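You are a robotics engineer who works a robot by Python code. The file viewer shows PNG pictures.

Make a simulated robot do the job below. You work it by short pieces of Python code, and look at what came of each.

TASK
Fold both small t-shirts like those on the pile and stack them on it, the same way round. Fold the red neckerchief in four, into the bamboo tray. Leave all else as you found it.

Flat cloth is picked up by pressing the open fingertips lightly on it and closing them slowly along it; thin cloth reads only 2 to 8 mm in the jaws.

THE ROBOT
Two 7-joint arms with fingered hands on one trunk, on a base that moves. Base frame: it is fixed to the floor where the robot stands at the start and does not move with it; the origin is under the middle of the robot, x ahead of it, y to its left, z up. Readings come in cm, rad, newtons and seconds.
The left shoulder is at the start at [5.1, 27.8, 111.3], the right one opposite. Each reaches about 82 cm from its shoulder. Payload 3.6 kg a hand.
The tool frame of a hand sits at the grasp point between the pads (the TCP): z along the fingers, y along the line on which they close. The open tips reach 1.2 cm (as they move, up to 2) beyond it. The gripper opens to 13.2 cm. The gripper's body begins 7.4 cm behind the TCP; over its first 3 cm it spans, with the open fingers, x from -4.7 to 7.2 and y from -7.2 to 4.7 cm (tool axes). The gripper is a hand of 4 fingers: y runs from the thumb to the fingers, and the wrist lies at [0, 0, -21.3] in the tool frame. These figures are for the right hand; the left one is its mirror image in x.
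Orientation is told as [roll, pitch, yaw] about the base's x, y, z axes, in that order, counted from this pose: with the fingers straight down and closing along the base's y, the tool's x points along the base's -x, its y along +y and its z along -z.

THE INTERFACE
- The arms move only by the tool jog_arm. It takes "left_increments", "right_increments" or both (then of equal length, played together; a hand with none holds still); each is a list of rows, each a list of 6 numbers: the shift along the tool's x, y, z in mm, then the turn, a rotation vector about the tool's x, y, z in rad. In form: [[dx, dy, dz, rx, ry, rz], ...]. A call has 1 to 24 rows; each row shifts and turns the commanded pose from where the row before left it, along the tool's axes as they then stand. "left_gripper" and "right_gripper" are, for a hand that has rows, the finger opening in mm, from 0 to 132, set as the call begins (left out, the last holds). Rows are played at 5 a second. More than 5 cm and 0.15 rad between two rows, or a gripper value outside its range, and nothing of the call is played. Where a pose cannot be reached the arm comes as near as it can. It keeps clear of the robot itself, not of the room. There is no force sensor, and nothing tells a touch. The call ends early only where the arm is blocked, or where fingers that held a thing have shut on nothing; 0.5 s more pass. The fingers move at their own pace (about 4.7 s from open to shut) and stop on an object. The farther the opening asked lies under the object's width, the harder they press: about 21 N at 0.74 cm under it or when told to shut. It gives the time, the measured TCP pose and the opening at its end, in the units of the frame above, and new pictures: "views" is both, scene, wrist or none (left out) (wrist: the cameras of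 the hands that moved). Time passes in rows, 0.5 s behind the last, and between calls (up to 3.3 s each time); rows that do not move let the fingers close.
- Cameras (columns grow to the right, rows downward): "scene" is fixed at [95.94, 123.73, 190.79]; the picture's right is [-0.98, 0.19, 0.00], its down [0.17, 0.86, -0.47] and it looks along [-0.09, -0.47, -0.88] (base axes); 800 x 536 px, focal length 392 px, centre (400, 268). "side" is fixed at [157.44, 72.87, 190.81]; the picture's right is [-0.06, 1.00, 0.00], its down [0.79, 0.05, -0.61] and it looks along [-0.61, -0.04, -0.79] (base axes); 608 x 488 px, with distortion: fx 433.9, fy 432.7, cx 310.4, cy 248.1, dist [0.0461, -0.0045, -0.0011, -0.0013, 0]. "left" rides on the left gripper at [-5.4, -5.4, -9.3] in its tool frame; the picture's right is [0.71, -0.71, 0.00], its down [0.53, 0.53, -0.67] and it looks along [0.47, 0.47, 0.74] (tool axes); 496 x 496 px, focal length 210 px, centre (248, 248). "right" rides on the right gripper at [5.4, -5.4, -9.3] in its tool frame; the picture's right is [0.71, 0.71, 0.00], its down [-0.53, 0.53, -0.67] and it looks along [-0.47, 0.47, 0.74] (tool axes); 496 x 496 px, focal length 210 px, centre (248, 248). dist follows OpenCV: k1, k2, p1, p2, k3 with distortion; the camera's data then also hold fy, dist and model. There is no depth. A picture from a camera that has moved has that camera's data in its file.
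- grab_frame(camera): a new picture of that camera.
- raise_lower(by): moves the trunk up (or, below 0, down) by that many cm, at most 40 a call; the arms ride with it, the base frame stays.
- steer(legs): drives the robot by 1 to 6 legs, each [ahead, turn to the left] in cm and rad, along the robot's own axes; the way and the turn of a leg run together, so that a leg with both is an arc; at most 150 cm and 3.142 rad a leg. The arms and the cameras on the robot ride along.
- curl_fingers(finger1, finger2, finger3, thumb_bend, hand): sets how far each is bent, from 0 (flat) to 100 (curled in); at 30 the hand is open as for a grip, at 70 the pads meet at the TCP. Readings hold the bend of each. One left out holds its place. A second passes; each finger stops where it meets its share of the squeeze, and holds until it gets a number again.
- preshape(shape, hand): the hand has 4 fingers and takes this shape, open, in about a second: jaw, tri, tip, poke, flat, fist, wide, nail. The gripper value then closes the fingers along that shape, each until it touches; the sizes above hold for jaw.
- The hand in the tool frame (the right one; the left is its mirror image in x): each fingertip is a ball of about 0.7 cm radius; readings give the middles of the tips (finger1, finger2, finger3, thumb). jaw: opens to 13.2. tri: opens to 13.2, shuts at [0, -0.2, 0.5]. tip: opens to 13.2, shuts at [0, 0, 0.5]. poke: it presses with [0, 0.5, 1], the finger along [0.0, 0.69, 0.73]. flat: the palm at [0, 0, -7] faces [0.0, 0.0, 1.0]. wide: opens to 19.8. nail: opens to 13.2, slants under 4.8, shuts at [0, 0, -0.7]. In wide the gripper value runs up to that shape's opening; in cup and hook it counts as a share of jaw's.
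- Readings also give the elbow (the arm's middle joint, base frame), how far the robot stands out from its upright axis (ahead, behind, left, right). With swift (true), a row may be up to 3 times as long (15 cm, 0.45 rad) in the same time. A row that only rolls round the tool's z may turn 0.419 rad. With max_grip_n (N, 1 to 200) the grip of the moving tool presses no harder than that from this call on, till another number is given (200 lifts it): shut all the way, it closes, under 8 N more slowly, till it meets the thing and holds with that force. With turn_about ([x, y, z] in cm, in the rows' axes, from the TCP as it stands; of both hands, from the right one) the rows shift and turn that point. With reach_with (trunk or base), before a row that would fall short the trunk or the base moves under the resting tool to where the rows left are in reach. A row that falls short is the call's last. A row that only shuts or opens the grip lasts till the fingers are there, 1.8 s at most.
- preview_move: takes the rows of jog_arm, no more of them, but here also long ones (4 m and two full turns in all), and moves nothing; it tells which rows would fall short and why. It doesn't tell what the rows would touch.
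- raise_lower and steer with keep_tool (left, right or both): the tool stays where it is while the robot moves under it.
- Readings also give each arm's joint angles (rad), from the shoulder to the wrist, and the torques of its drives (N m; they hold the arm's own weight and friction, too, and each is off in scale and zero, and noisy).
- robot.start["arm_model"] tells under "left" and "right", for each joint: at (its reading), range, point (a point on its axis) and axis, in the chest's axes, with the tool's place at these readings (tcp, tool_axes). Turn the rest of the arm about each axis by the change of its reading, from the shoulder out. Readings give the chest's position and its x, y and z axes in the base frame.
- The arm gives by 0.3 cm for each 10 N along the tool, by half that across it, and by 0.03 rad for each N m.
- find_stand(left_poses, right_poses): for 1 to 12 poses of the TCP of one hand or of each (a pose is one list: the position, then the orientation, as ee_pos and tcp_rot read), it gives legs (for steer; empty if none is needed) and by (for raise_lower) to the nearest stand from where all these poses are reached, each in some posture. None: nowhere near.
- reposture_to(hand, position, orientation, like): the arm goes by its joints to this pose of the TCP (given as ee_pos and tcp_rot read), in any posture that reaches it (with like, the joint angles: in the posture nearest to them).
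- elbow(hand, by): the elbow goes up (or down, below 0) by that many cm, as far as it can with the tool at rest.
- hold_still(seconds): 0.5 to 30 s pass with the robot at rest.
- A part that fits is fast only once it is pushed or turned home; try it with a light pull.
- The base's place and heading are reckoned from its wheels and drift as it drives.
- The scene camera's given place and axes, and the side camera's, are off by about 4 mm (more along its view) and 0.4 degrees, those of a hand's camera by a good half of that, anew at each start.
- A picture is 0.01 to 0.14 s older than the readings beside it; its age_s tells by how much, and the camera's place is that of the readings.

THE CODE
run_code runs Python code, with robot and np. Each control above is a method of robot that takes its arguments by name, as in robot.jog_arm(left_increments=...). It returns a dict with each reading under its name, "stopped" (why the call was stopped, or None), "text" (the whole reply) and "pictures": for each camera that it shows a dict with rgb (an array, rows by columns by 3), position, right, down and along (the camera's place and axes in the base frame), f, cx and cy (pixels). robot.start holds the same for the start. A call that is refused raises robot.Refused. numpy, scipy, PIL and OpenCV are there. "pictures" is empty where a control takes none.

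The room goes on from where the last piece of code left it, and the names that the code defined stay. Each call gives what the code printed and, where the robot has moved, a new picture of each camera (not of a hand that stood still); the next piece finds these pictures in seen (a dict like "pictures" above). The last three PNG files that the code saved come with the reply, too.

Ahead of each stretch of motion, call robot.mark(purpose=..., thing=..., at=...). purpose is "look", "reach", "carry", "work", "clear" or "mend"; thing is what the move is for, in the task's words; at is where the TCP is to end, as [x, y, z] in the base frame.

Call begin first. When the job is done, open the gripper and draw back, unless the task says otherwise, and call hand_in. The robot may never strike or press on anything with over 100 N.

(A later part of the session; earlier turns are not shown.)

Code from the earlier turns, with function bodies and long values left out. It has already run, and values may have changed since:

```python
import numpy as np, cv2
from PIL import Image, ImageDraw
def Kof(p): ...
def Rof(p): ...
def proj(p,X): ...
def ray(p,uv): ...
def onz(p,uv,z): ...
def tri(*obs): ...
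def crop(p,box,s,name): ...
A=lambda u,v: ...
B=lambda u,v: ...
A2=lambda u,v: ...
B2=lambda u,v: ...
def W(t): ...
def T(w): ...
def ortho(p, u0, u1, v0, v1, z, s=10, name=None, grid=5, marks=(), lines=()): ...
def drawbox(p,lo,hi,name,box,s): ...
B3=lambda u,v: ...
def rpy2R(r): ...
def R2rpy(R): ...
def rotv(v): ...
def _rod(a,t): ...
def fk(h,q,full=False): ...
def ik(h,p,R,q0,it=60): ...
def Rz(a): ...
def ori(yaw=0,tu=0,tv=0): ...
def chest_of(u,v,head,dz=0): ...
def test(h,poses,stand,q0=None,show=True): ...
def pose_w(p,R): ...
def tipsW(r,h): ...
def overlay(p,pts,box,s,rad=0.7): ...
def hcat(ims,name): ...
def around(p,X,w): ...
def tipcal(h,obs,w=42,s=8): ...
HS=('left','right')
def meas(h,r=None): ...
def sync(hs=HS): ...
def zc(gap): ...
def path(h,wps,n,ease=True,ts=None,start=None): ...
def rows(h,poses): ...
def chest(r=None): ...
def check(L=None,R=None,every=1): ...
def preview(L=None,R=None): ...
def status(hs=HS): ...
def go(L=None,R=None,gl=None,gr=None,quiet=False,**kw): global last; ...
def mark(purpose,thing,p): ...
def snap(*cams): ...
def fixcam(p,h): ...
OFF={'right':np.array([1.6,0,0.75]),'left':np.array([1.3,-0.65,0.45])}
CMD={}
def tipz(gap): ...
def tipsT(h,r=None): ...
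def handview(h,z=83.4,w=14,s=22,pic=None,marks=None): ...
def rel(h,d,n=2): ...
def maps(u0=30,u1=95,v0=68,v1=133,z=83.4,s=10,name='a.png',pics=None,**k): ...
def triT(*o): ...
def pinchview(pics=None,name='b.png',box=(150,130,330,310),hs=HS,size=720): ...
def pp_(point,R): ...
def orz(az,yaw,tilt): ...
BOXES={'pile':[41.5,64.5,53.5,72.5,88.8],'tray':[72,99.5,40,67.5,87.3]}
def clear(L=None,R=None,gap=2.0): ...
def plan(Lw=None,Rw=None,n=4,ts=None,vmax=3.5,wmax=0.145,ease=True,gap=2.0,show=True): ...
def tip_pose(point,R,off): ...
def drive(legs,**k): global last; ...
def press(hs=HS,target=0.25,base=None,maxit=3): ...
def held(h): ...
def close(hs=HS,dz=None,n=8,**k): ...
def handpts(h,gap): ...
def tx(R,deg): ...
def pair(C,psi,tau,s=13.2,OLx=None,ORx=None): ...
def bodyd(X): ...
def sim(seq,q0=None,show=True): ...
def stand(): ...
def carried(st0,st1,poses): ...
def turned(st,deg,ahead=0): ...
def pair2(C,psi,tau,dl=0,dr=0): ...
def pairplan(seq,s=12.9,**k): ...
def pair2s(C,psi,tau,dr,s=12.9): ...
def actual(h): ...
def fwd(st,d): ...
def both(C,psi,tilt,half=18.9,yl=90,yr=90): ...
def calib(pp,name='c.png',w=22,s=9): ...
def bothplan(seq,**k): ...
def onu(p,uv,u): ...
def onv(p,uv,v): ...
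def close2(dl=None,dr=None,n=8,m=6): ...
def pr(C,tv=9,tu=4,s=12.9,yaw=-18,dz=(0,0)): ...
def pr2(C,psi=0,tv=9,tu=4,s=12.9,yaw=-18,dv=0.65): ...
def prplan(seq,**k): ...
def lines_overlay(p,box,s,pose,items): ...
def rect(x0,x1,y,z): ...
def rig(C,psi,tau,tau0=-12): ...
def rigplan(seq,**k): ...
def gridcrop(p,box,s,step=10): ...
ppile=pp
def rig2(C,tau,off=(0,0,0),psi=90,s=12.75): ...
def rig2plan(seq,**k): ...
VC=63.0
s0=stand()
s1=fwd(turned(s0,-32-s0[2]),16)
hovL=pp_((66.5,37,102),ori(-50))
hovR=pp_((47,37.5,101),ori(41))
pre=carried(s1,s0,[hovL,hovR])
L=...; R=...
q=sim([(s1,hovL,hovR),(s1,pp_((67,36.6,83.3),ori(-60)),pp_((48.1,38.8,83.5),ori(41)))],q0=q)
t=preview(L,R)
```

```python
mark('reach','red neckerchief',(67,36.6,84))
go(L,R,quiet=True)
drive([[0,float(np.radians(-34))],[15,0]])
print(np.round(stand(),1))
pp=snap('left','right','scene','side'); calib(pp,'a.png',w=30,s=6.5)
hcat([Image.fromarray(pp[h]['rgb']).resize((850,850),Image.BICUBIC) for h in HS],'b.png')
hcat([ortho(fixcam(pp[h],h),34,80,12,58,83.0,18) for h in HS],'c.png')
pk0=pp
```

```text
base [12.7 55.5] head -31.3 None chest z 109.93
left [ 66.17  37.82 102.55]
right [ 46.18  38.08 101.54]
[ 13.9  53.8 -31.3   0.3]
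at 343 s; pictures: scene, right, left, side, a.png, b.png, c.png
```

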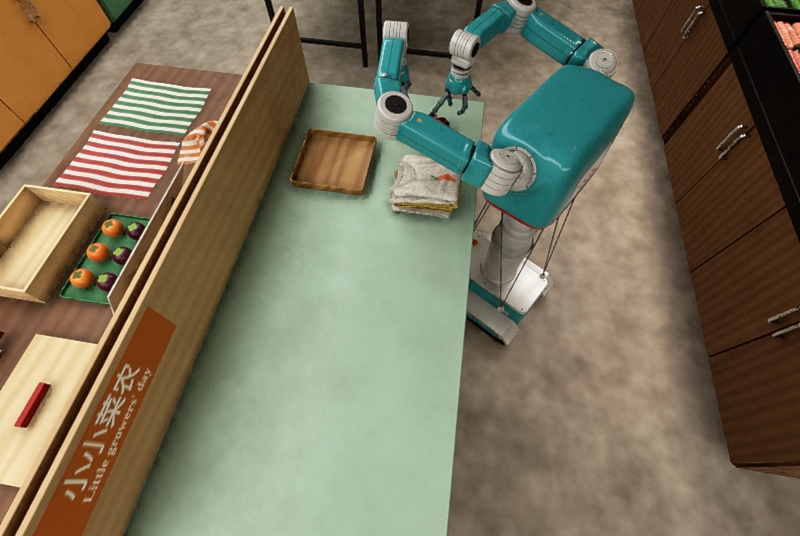

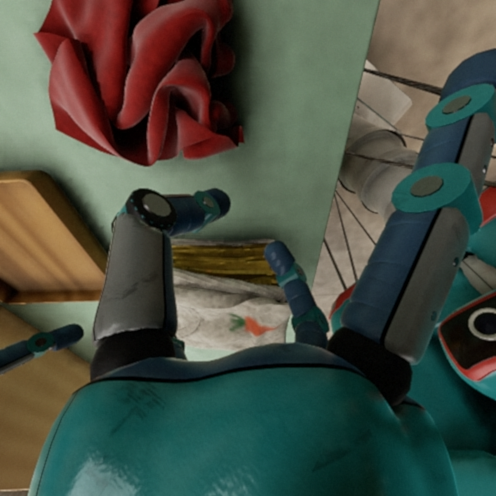

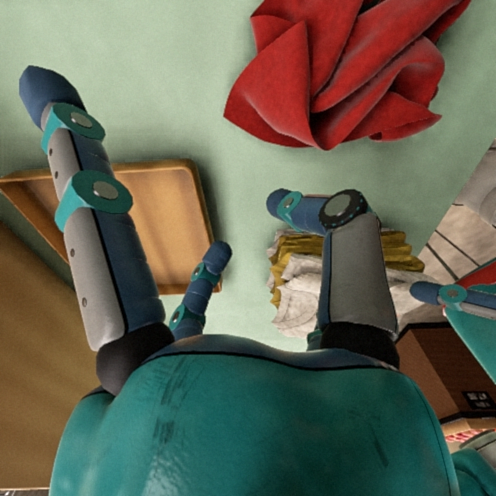

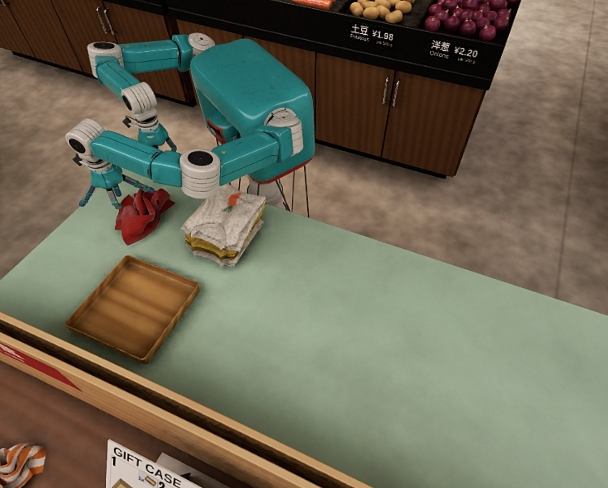

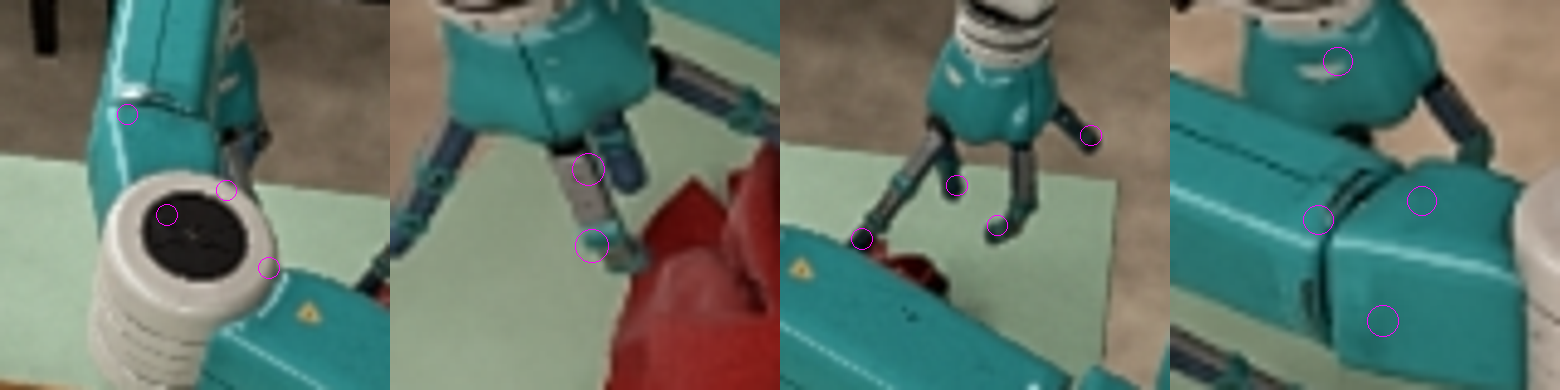

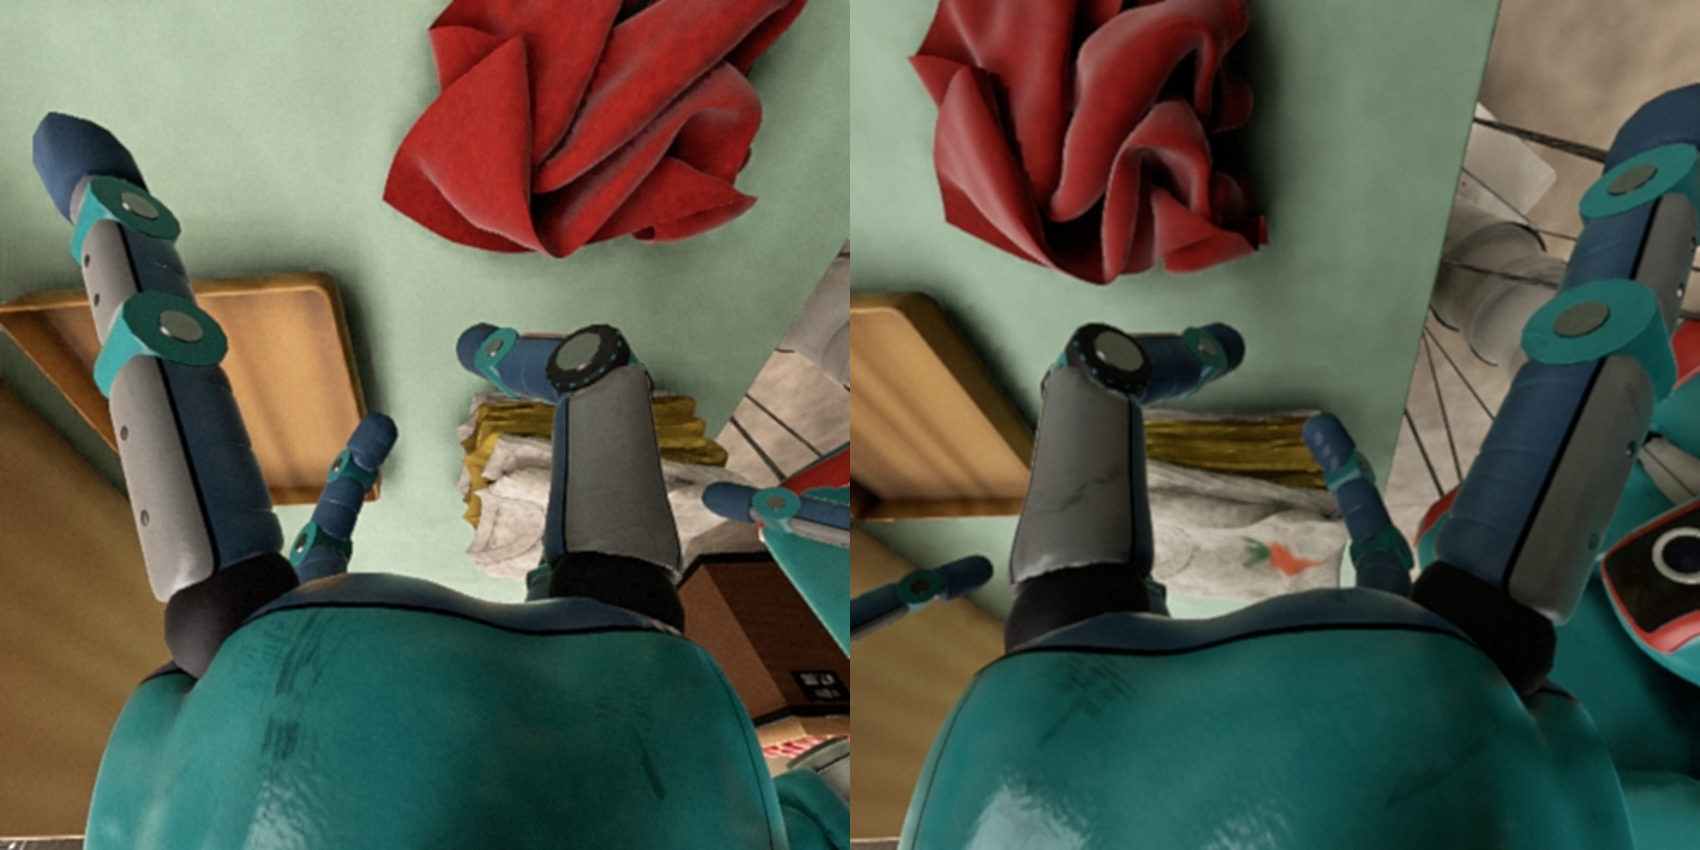

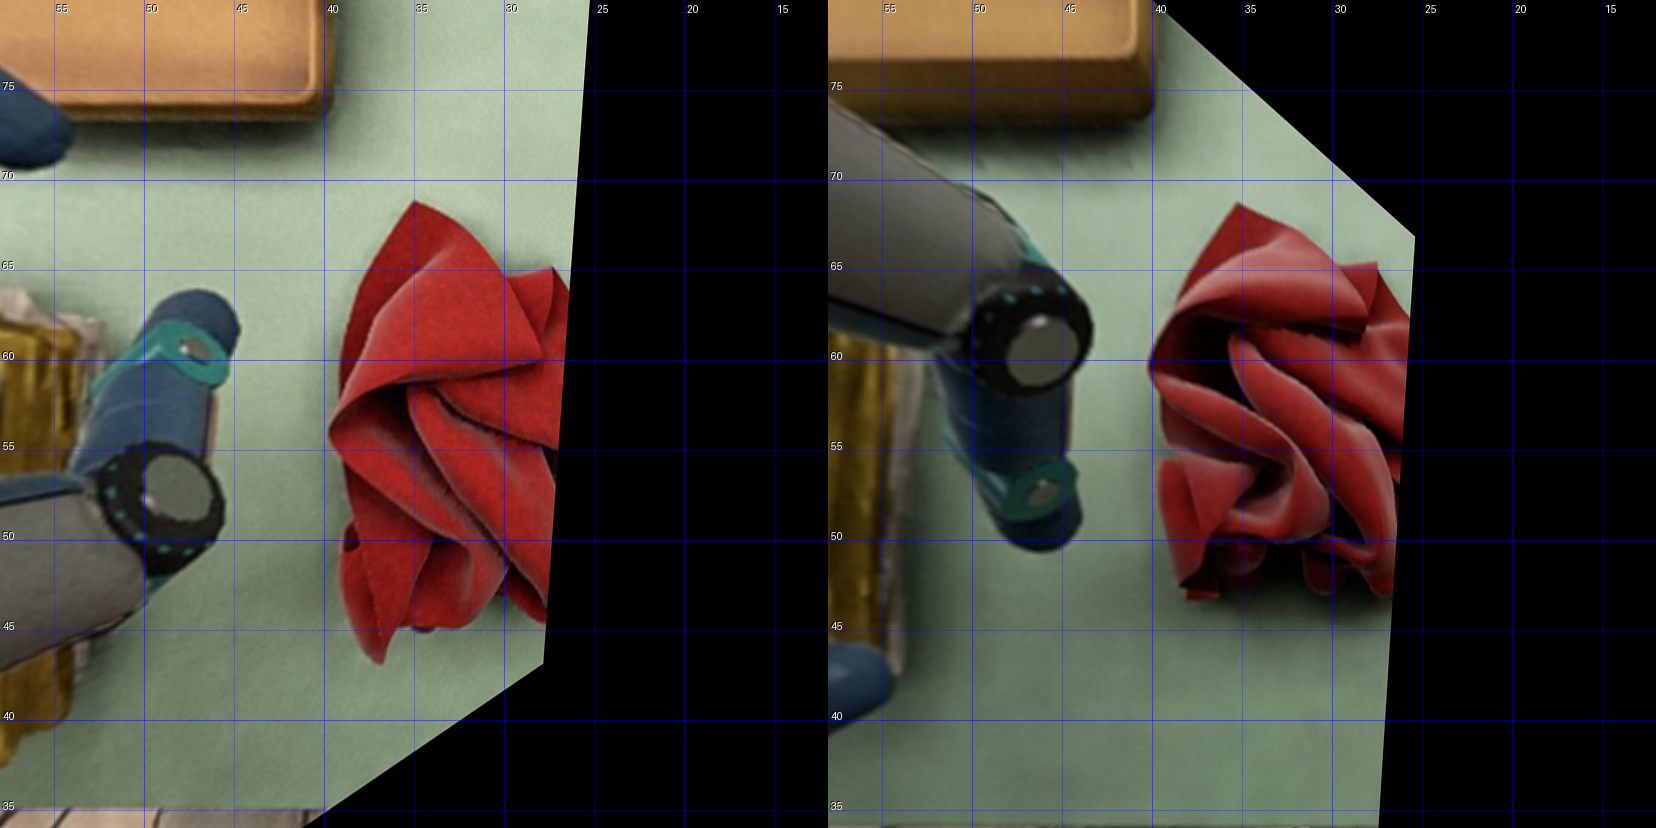

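```python
def gam(p,g=0.6):
    q=dict(p); q['rgb']=(255*(p['rgb']/255.)**g).astype(np.uint8); return q
gridcrop(gam(pp['left']),(210,0,480,165),6,20).save('a.png')
gridcrop(gam(pp['right']),(20,0,270,180),6,20).save('b.png')
hcat([gridcrop(gam(ppile['side']),(108,178,182,252),11),gridcrop(gam(ppile['left']),(335,170,415,275),8)],'c.png')
```

```text
at 343 s; pictures: a.png, b.png, c.png
```

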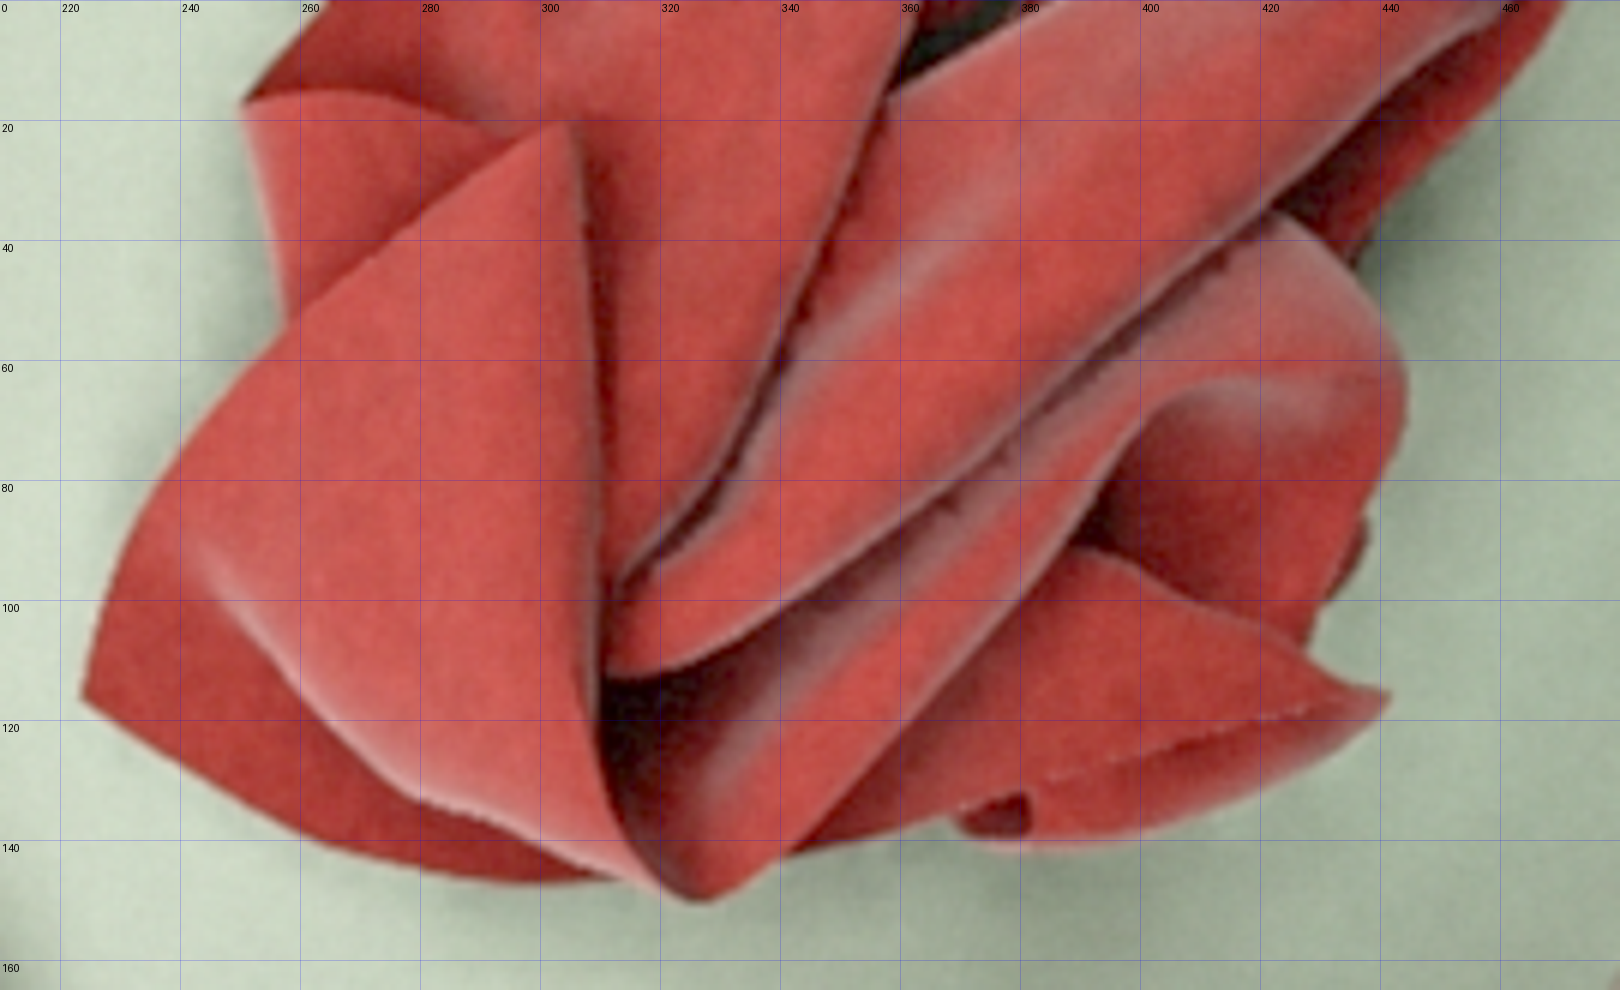

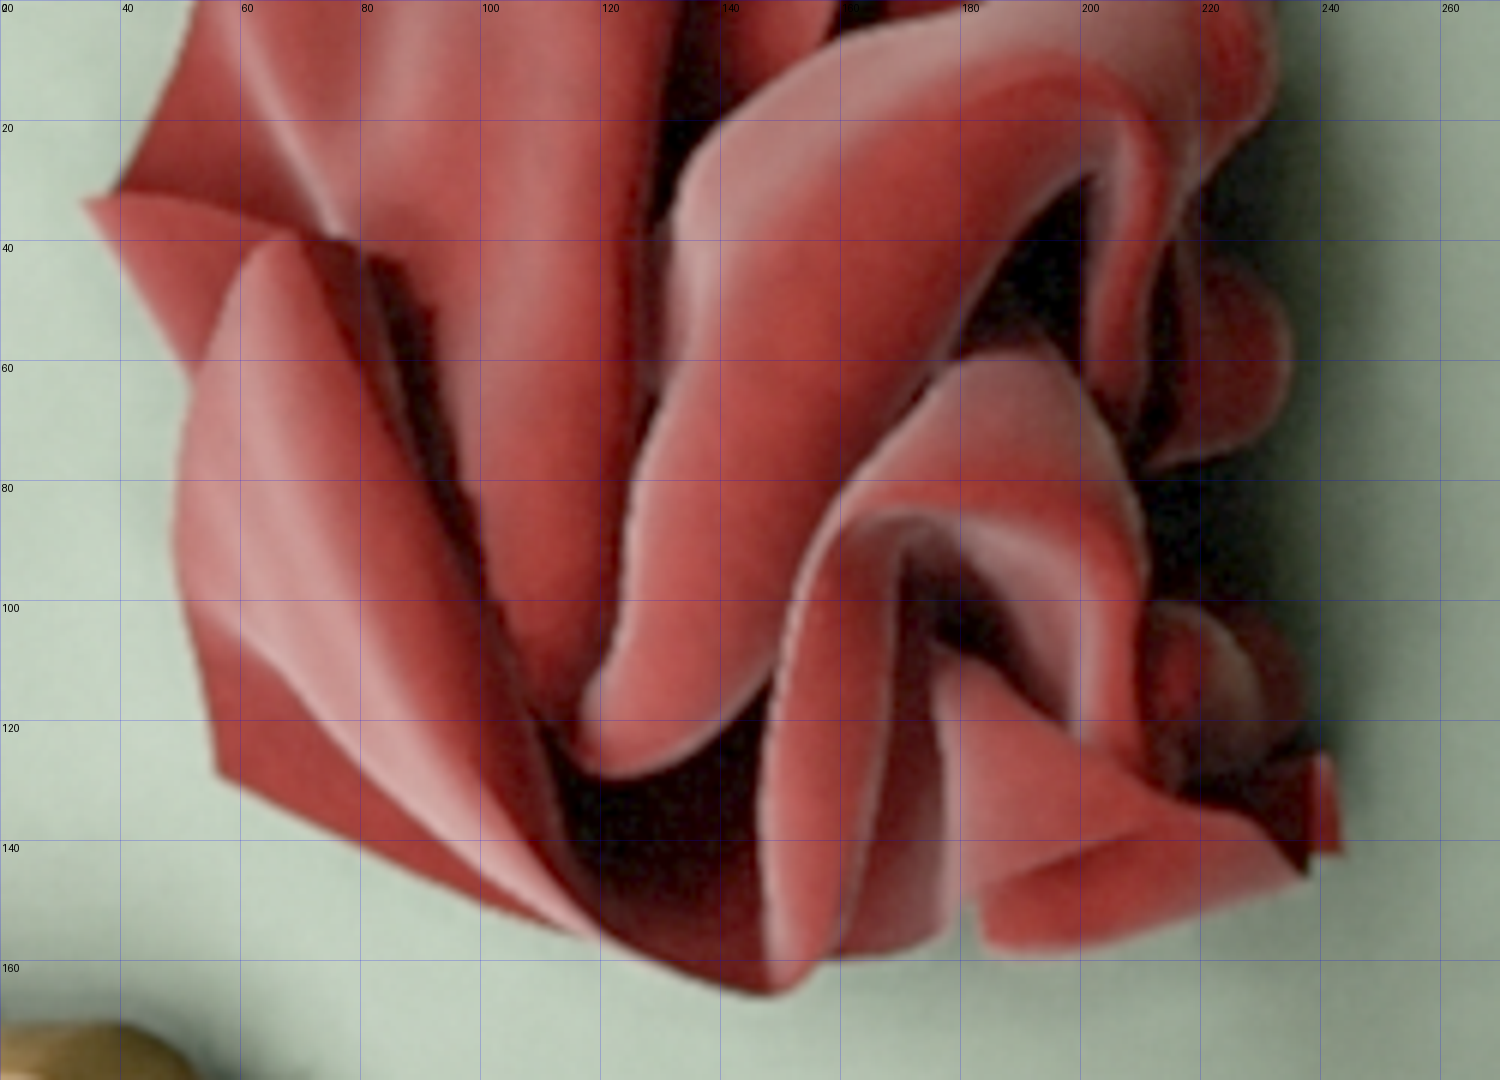

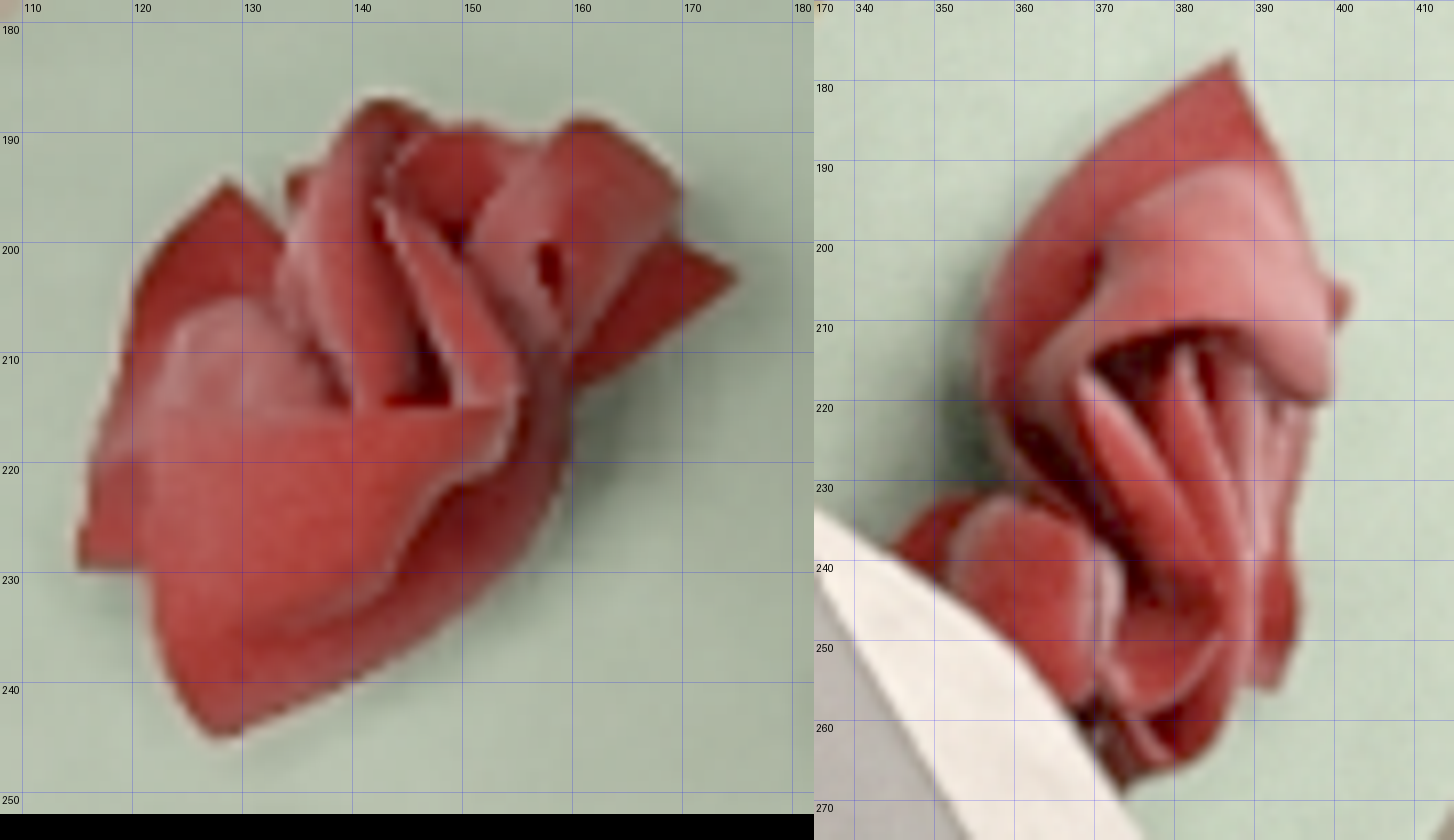

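```python
print('A fixed',triT((ppile['scene'],(391.3,135.5)),(ppile['side'],(127.5,245))), T(onz(ppile['side'],(127.5,245),83)).round(2),T(onz(ppile['scene'],(391.3,135.5),83)).round(2))
print('A hands',triT((fixcam(pp['left'],'left'),(223.5,116)),(fixcam(pp['right'],'right'),(56,129))))
print('C side',T(onz(ppile['side'],(128.5,194),83)).round(2),T(onz(ppile['side'],(134,194),83)).round(2),T(onz(ppile['side'],(120.5,204),83)).round(2))
print('C left',T(onz(fixcam(ppile['left'],'left'),(393,256),83)).round(2),triT((ppile['side'],(128.5,194)),(fixcam(ppile['left'],'left'),(393,256))))
print('overhang',triT((fixcam(pp['left'],'left'),(442,116)),(fixcam(pp['right'],'right'),(238,146))),'hood',triT((fixcam(pp['left'],'left'),(304,20)),(fixcam(pp['right'],'right'),(68,38))),'top',triT((fixcam(pp['left'],'left'),(327,150)),(fixcam(pp['right'],'right'),(150,166))),'fold',triT((fixcam(pp['left'],'left'),(250,17)),(fixcam(pp['right'],'right'),(33,33))))
hcat([ortho(ppile['side'],38,76,10,48,83,20),ortho(fixcam(ppile['left'],'left'),38,76,10,48,83,20)],'a.png')
```

```text
A fixed (array([68.54, 36.88, 83.85]), [0.38, 0.38]) [68.34 36.67 83.  ] [68.66 35.45 83.  ]
A hands (array([68.85, 35.12, 82.84]), [0.13, 0.13])
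C side [50.05 22.91 83.  ] [49.29 24.6  83.  ] [54.96 23.45 83.  ]
C left [53.73 21.75 83.  ] (array([52.73, 26.58, 87.02]), [0.03, 0.03])
overhang (array([47.12, 36.22, 88.41]), [0.66, 0.66]) hood (array([60.72, 28.16, 85.91]), [0.08, 0.08]) top (array([57.27, 38.57, 87.05]), [0.2, 0.2]) fold (array([65.21, 27.42, 83.42]), [0.08, 0.08])
at 343 s; pictures: a.png
```

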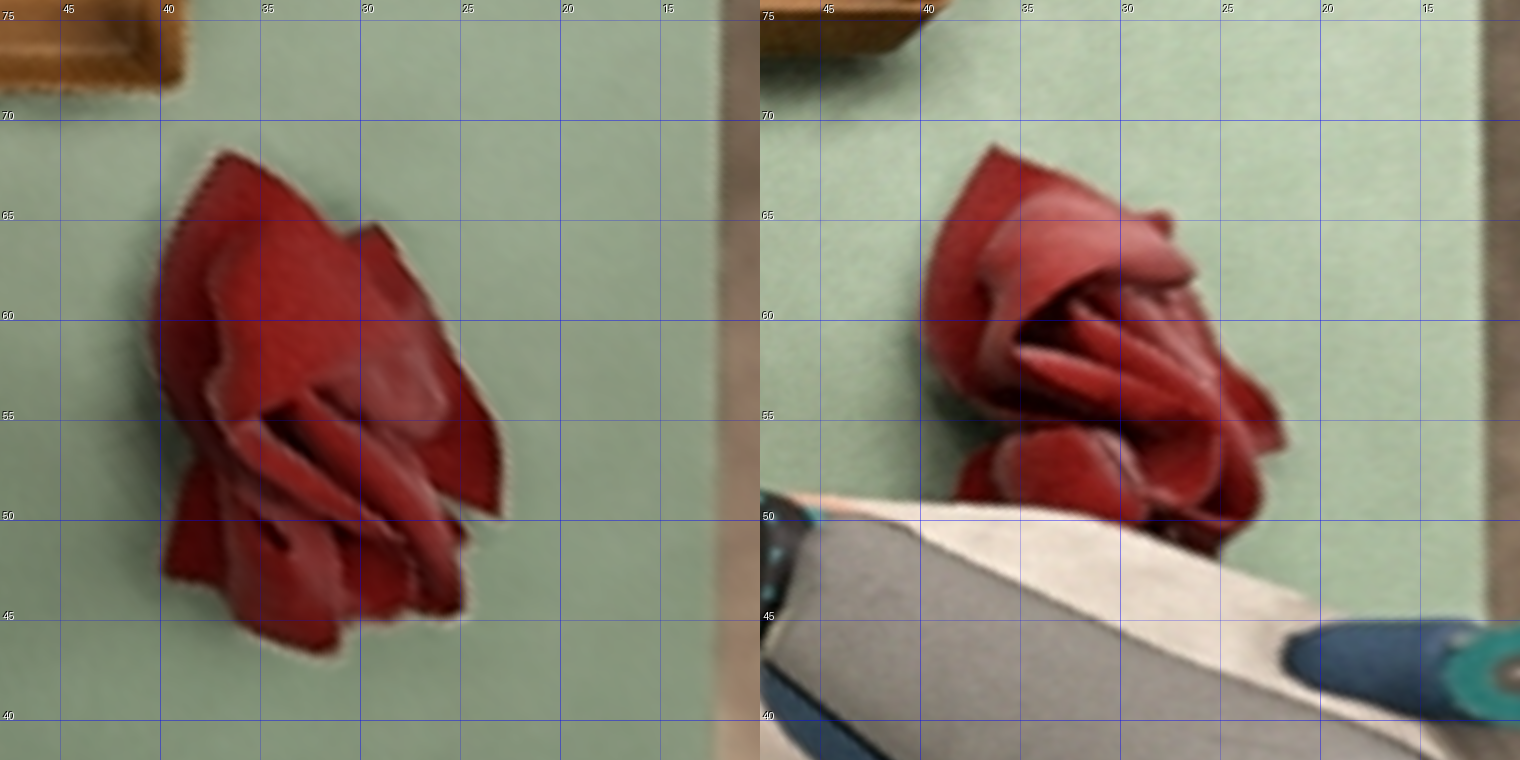

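```python
OFF['left']=OFF['left']+[0,1.1,0]; OFF['right']=OFF['right']+[0,1.1,0]; sync()
L,R=plan([pp_((67.5,36,96),ori(-85))],[pp_((50.5,24,97.5),ori(-20))],gap=3.4)
t=preview(L,R)
if 'every row is in reach' in t['text']:
    go(L,R)
    pp=snap('left','right','scene','side'); pk1=pp
    hcat([Image.fromarray(gam(pp[h],0.7)['rgb']).resize((850,850),Image.BICUBIC) for h in HS],'b.png')
```

```text
rows 10
left ik err max 0.02 qmin [ 1.65  0.59 -1.28  1.17 -1.47  1.62 -1.59] qmax [ 1.73  0.7  -1.26  1.31 -1.39  1.69 -0.94] step 0.8 cm 0.078 rad
right ik err max 0.02 qmin [ 1.7   0.43 -1.3   1.54  1.75 -1.65 -1.13] qmax [ 1.8   0.65 -1.19  1.68  1.79 -1.59 -0.53] step 2.0 cm 0.133 rad
left tips>table 12.55  rest>table 12.70 (row 9 pt 6) pile 7.6 tray 9.1
right tips>table 13.80  rest>table 13.95 (row 9 pt 6) pile 11.1 tray 19.9
hands apart 4.3 (np.int64(4), np.int64(3), np.int64(5))
every row is in reach
left fingertips at the last pose, as now bent (base frame): [[72.4, 2.9, 96.7], [77.2, 11.2, 95.6], [77.3, 20.7, 96.7], [72.5, 12.5, 95.6]]
right fingertips at the last pose, as now bent (base frame): [[47.5, 11.9, 98.3], [56.3, 7.5, 96.8], [62.1, -0.5, 98.3], [53.3, 3.9, 96.8]]
left at [67.58 36.   96.53] err [ 0.08  0.   -0.02] rot [0.002 0.005 0.   ] gap 3.42 tips [-0.04  2.37  0.5 ] [ 0.   -2.43  0.53] tq [11.67, 3.0, 5.73, -0.07]
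right at [50.54 23.98 98.1 ] err [ 0.04 -0.02  0.05] rot [-0.003  0.001  0.002] gap 3.38 tips [0.   2.47 0.48] [ 0.06 -2.29  0.49] tq [14.86, 3.88, 5.56, -1.89]
at 345 s; pictures: scene, right, left, side, b.png
```

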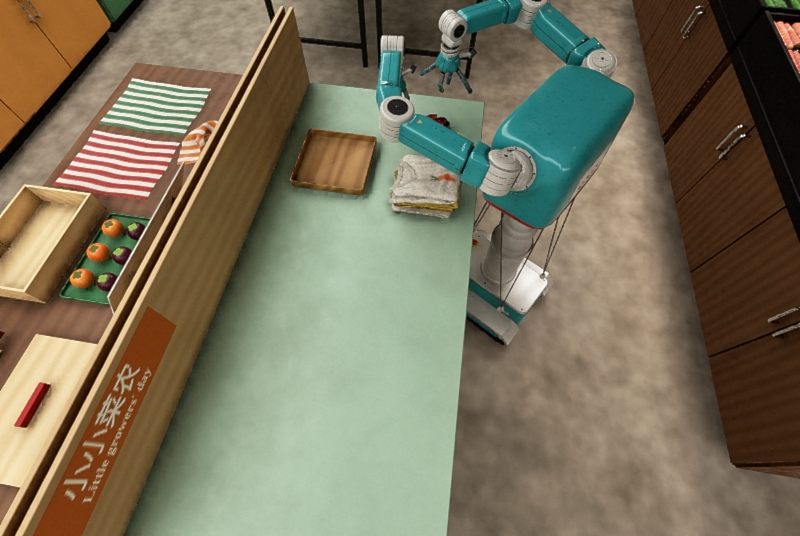

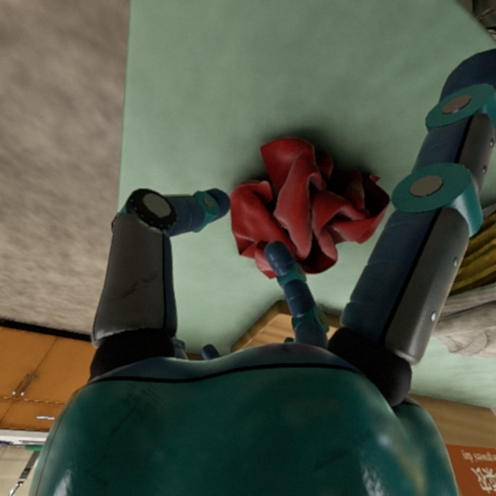

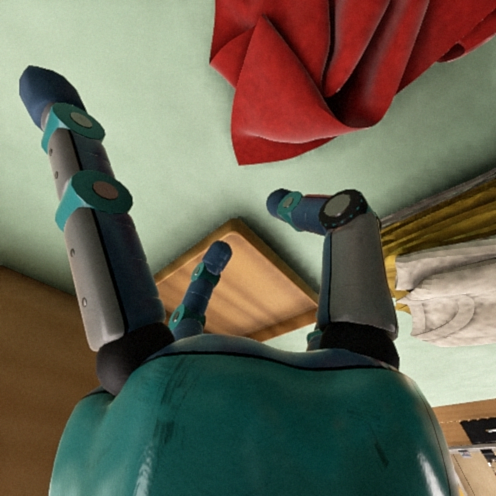

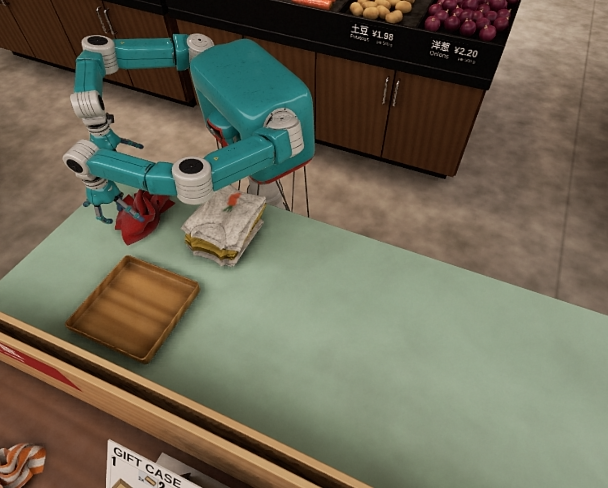

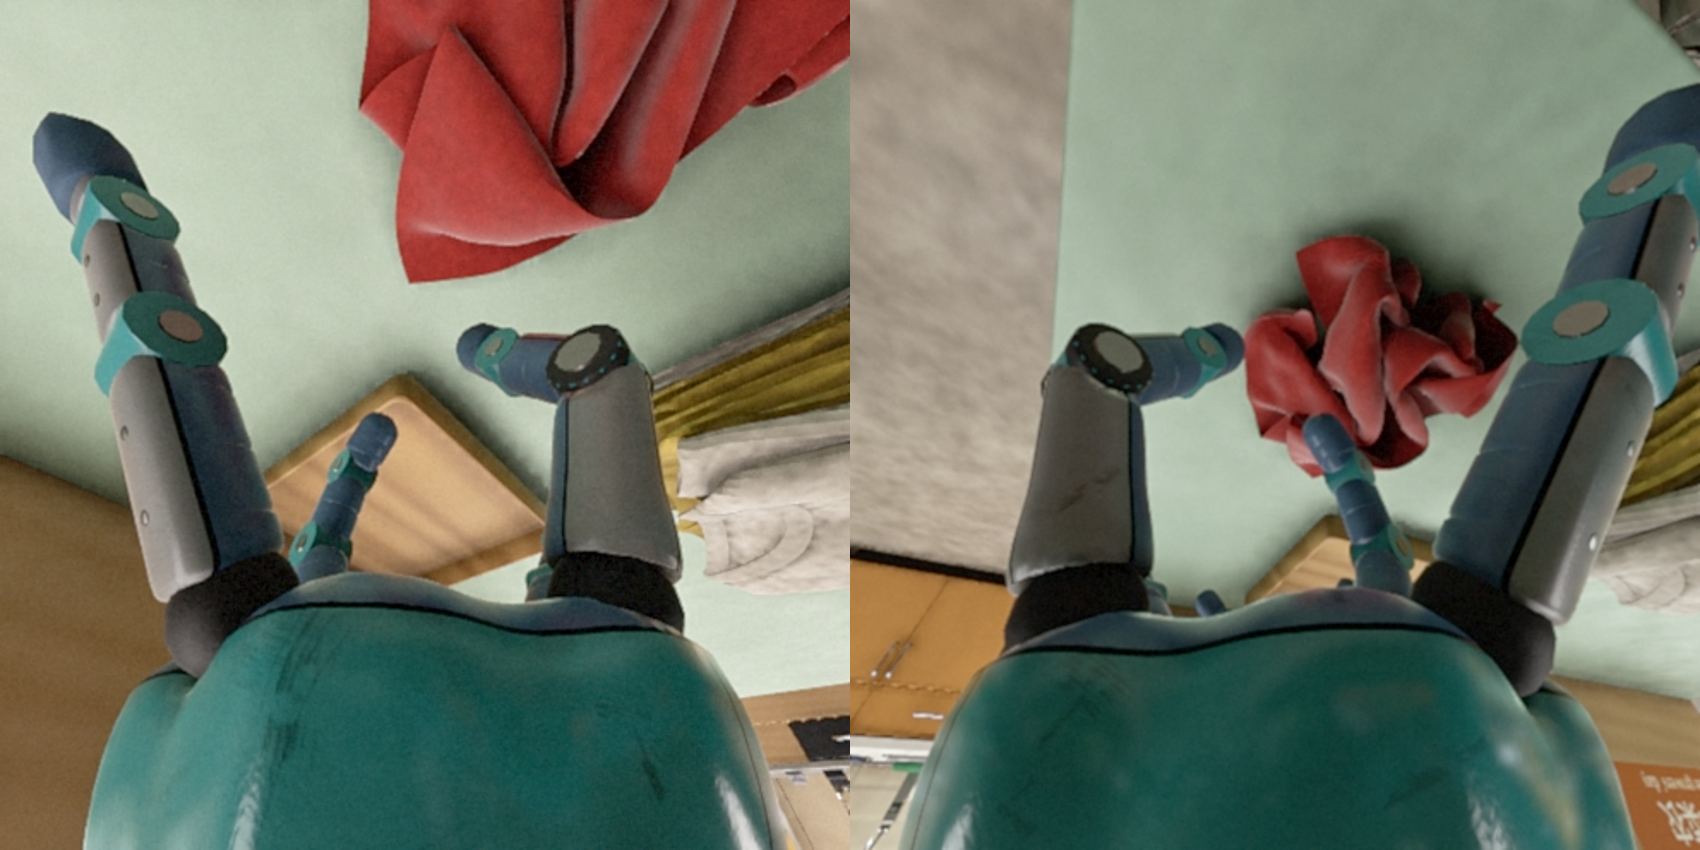

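```python
gridcrop(gam(pp['right'],0.5),(220,125,400,290),7,10).save('a.png')
hcat([ortho(gam(fixcam(pp['right'],'right'),0.5),40,72,16,46,86,26),gridcrop(gam(ppile['scene'],0.6),(385,105,455,155),12)],'b.png')
FR=fixcam(pp['right'],'right')
for uv in [(262,146),(255,181),(231,193),(240,253),(268,181),(381,179)]:
    print(uv,[T(onz(FR,uv,z)).round(1) for z in (83,87)])
```

```text
(262, 146) [array([49.3, 25.1, 83. ]), array([48.4, 24.4, 87. ])]
(255, 181) [array([53.2, 26.2, 83. ]), array([51.6, 25.3, 87. ])]
(231, 193) [array([55.9, 24.1, 83. ]), array([53.9, 23.6, 87. ])]
(240, 253) [array([65. , 29.3, 83. ]), array([61.5, 27.9, 87. ])]
(268, 181) [array([52.5, 27.6, 83. ]), array([51.1, 26.5, 87. ])]
(381, 179) [array([46.5, 39.8, 83. ]), array([46. , 36.7, 87. ])]
at 345 s; pictures: a.png, b.png
```

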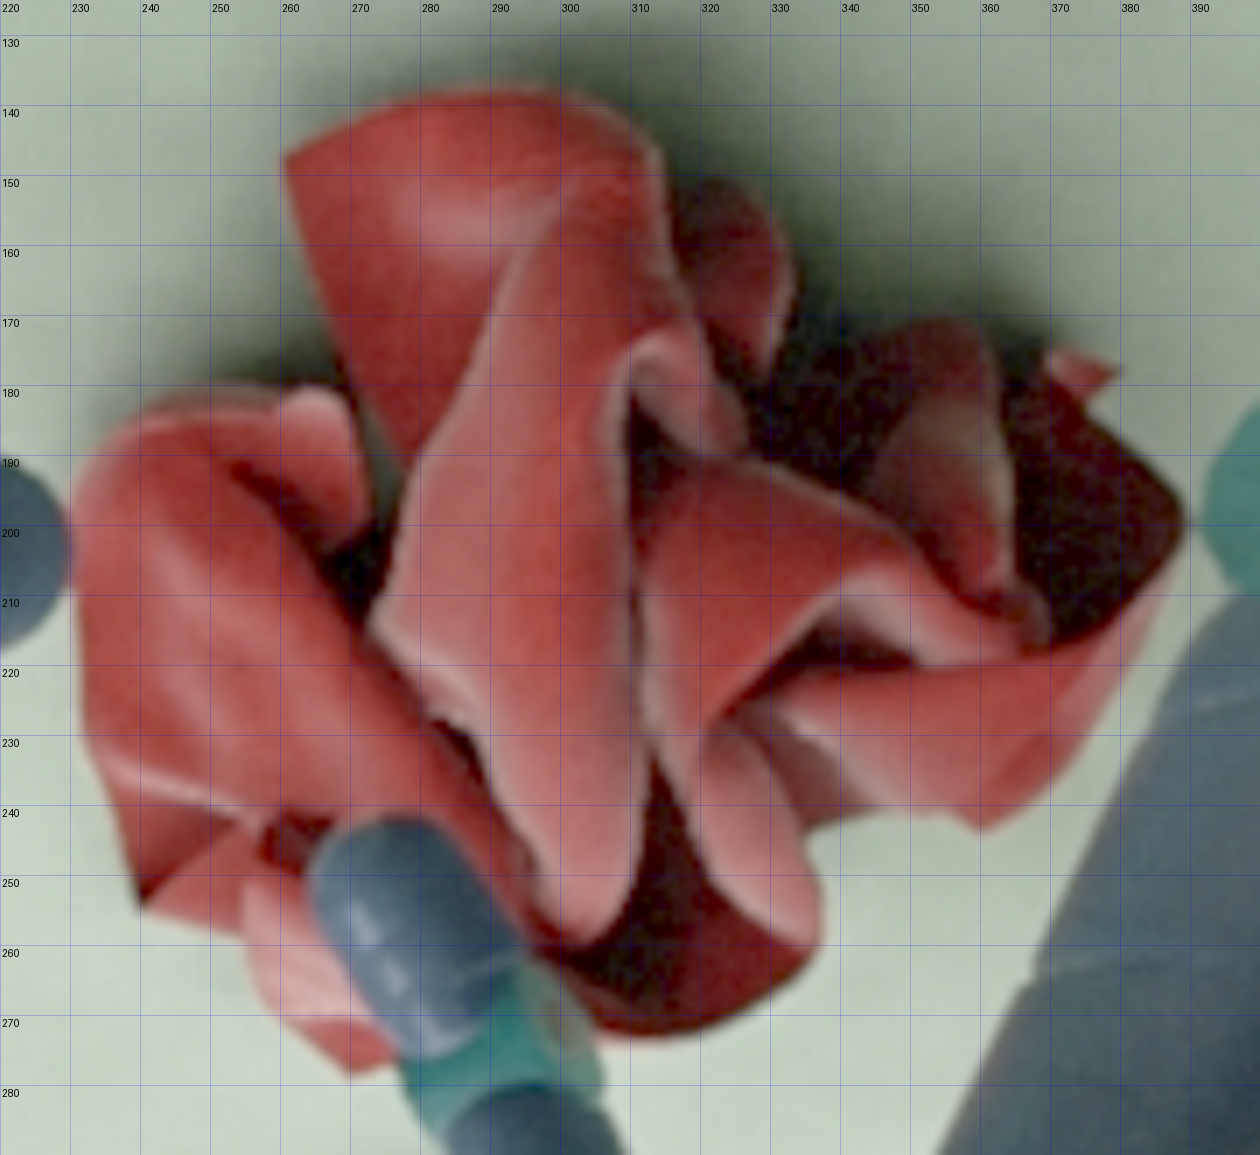

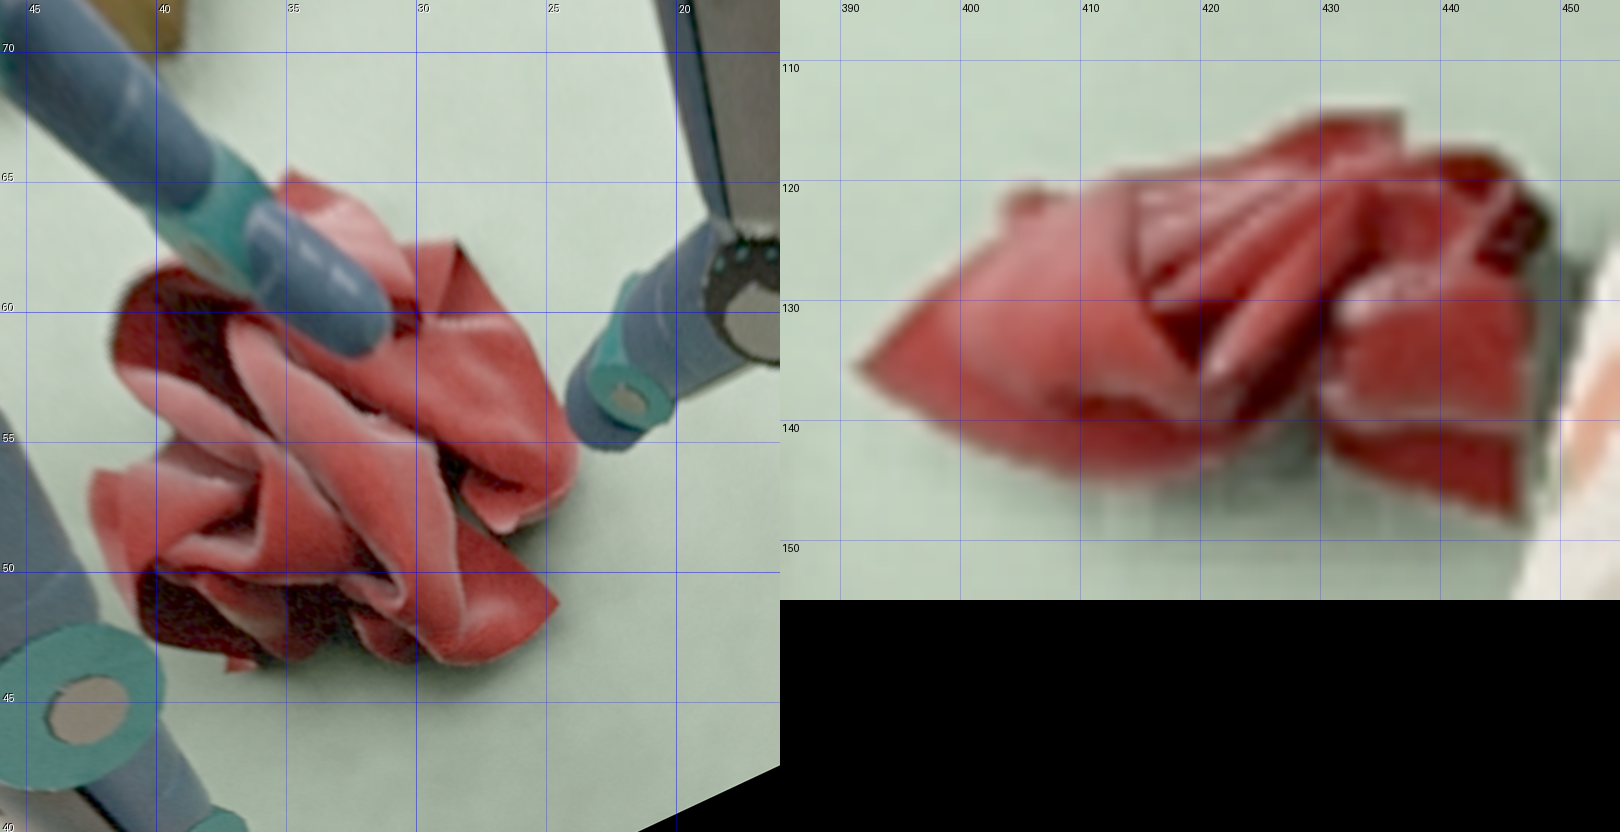

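```python
FLp=fixcam(pp['left'],'left'); print(T(onz(FLp,(238.5,165),82.9)).round(2))
OA=ori(-82)
a=pp_((67.3,36.0,83.1),OA)
L,_=plan([(a[0]+[0,0,5],OA),(a[0]+[0,0,1.3],OA),a],None,n=7,ts=[3,5,7],gap=3.4)
mark('reach','red neckerchief',a[0])
go(L,None); press(('left',))
print(tipsT('left').round(2)[[1,3]])
pp=snap('left','right')
hcat([handview('left',83.0,9,40,pp['left']),Image.fromarray(gam(pp['left'],0.7)['rgb']).crop((150,130,350,330)).resize((720,720),Image.BICUBIC)],'b.png')
```

```text
[68.81 36.08 82.9 ]
rows 7
left ik err max 0.01 qmin [ 1.47  0.52 -1.37  1.16 -1.59  1.42 -1.57] qmax [ 1.62  0.58 -1.3   1.19 -1.49  1.59 -1.52] step 2.8 cm 0.021 rad
left tips>table -0.35  rest>table -0.20 (row 6 pt 6) pile 7.4 tray 2.5
left at [67.32 35.98 84.04] err [ 0.02 -0.02  0.39] rot [-0.007  0.001 -0.001] gap 3.46 tips [-0.04  2.37  0.5 ] [-0.04 -2.33  0.52] tq [9.21, 2.05, 3.77, 0.24]
give {'left': np.float64(0.37)}
[[69.67 36.26 83.54]
 [65.01 35.61 83.52]]
at 347 s; pictures: scene, left, side, b.png
```

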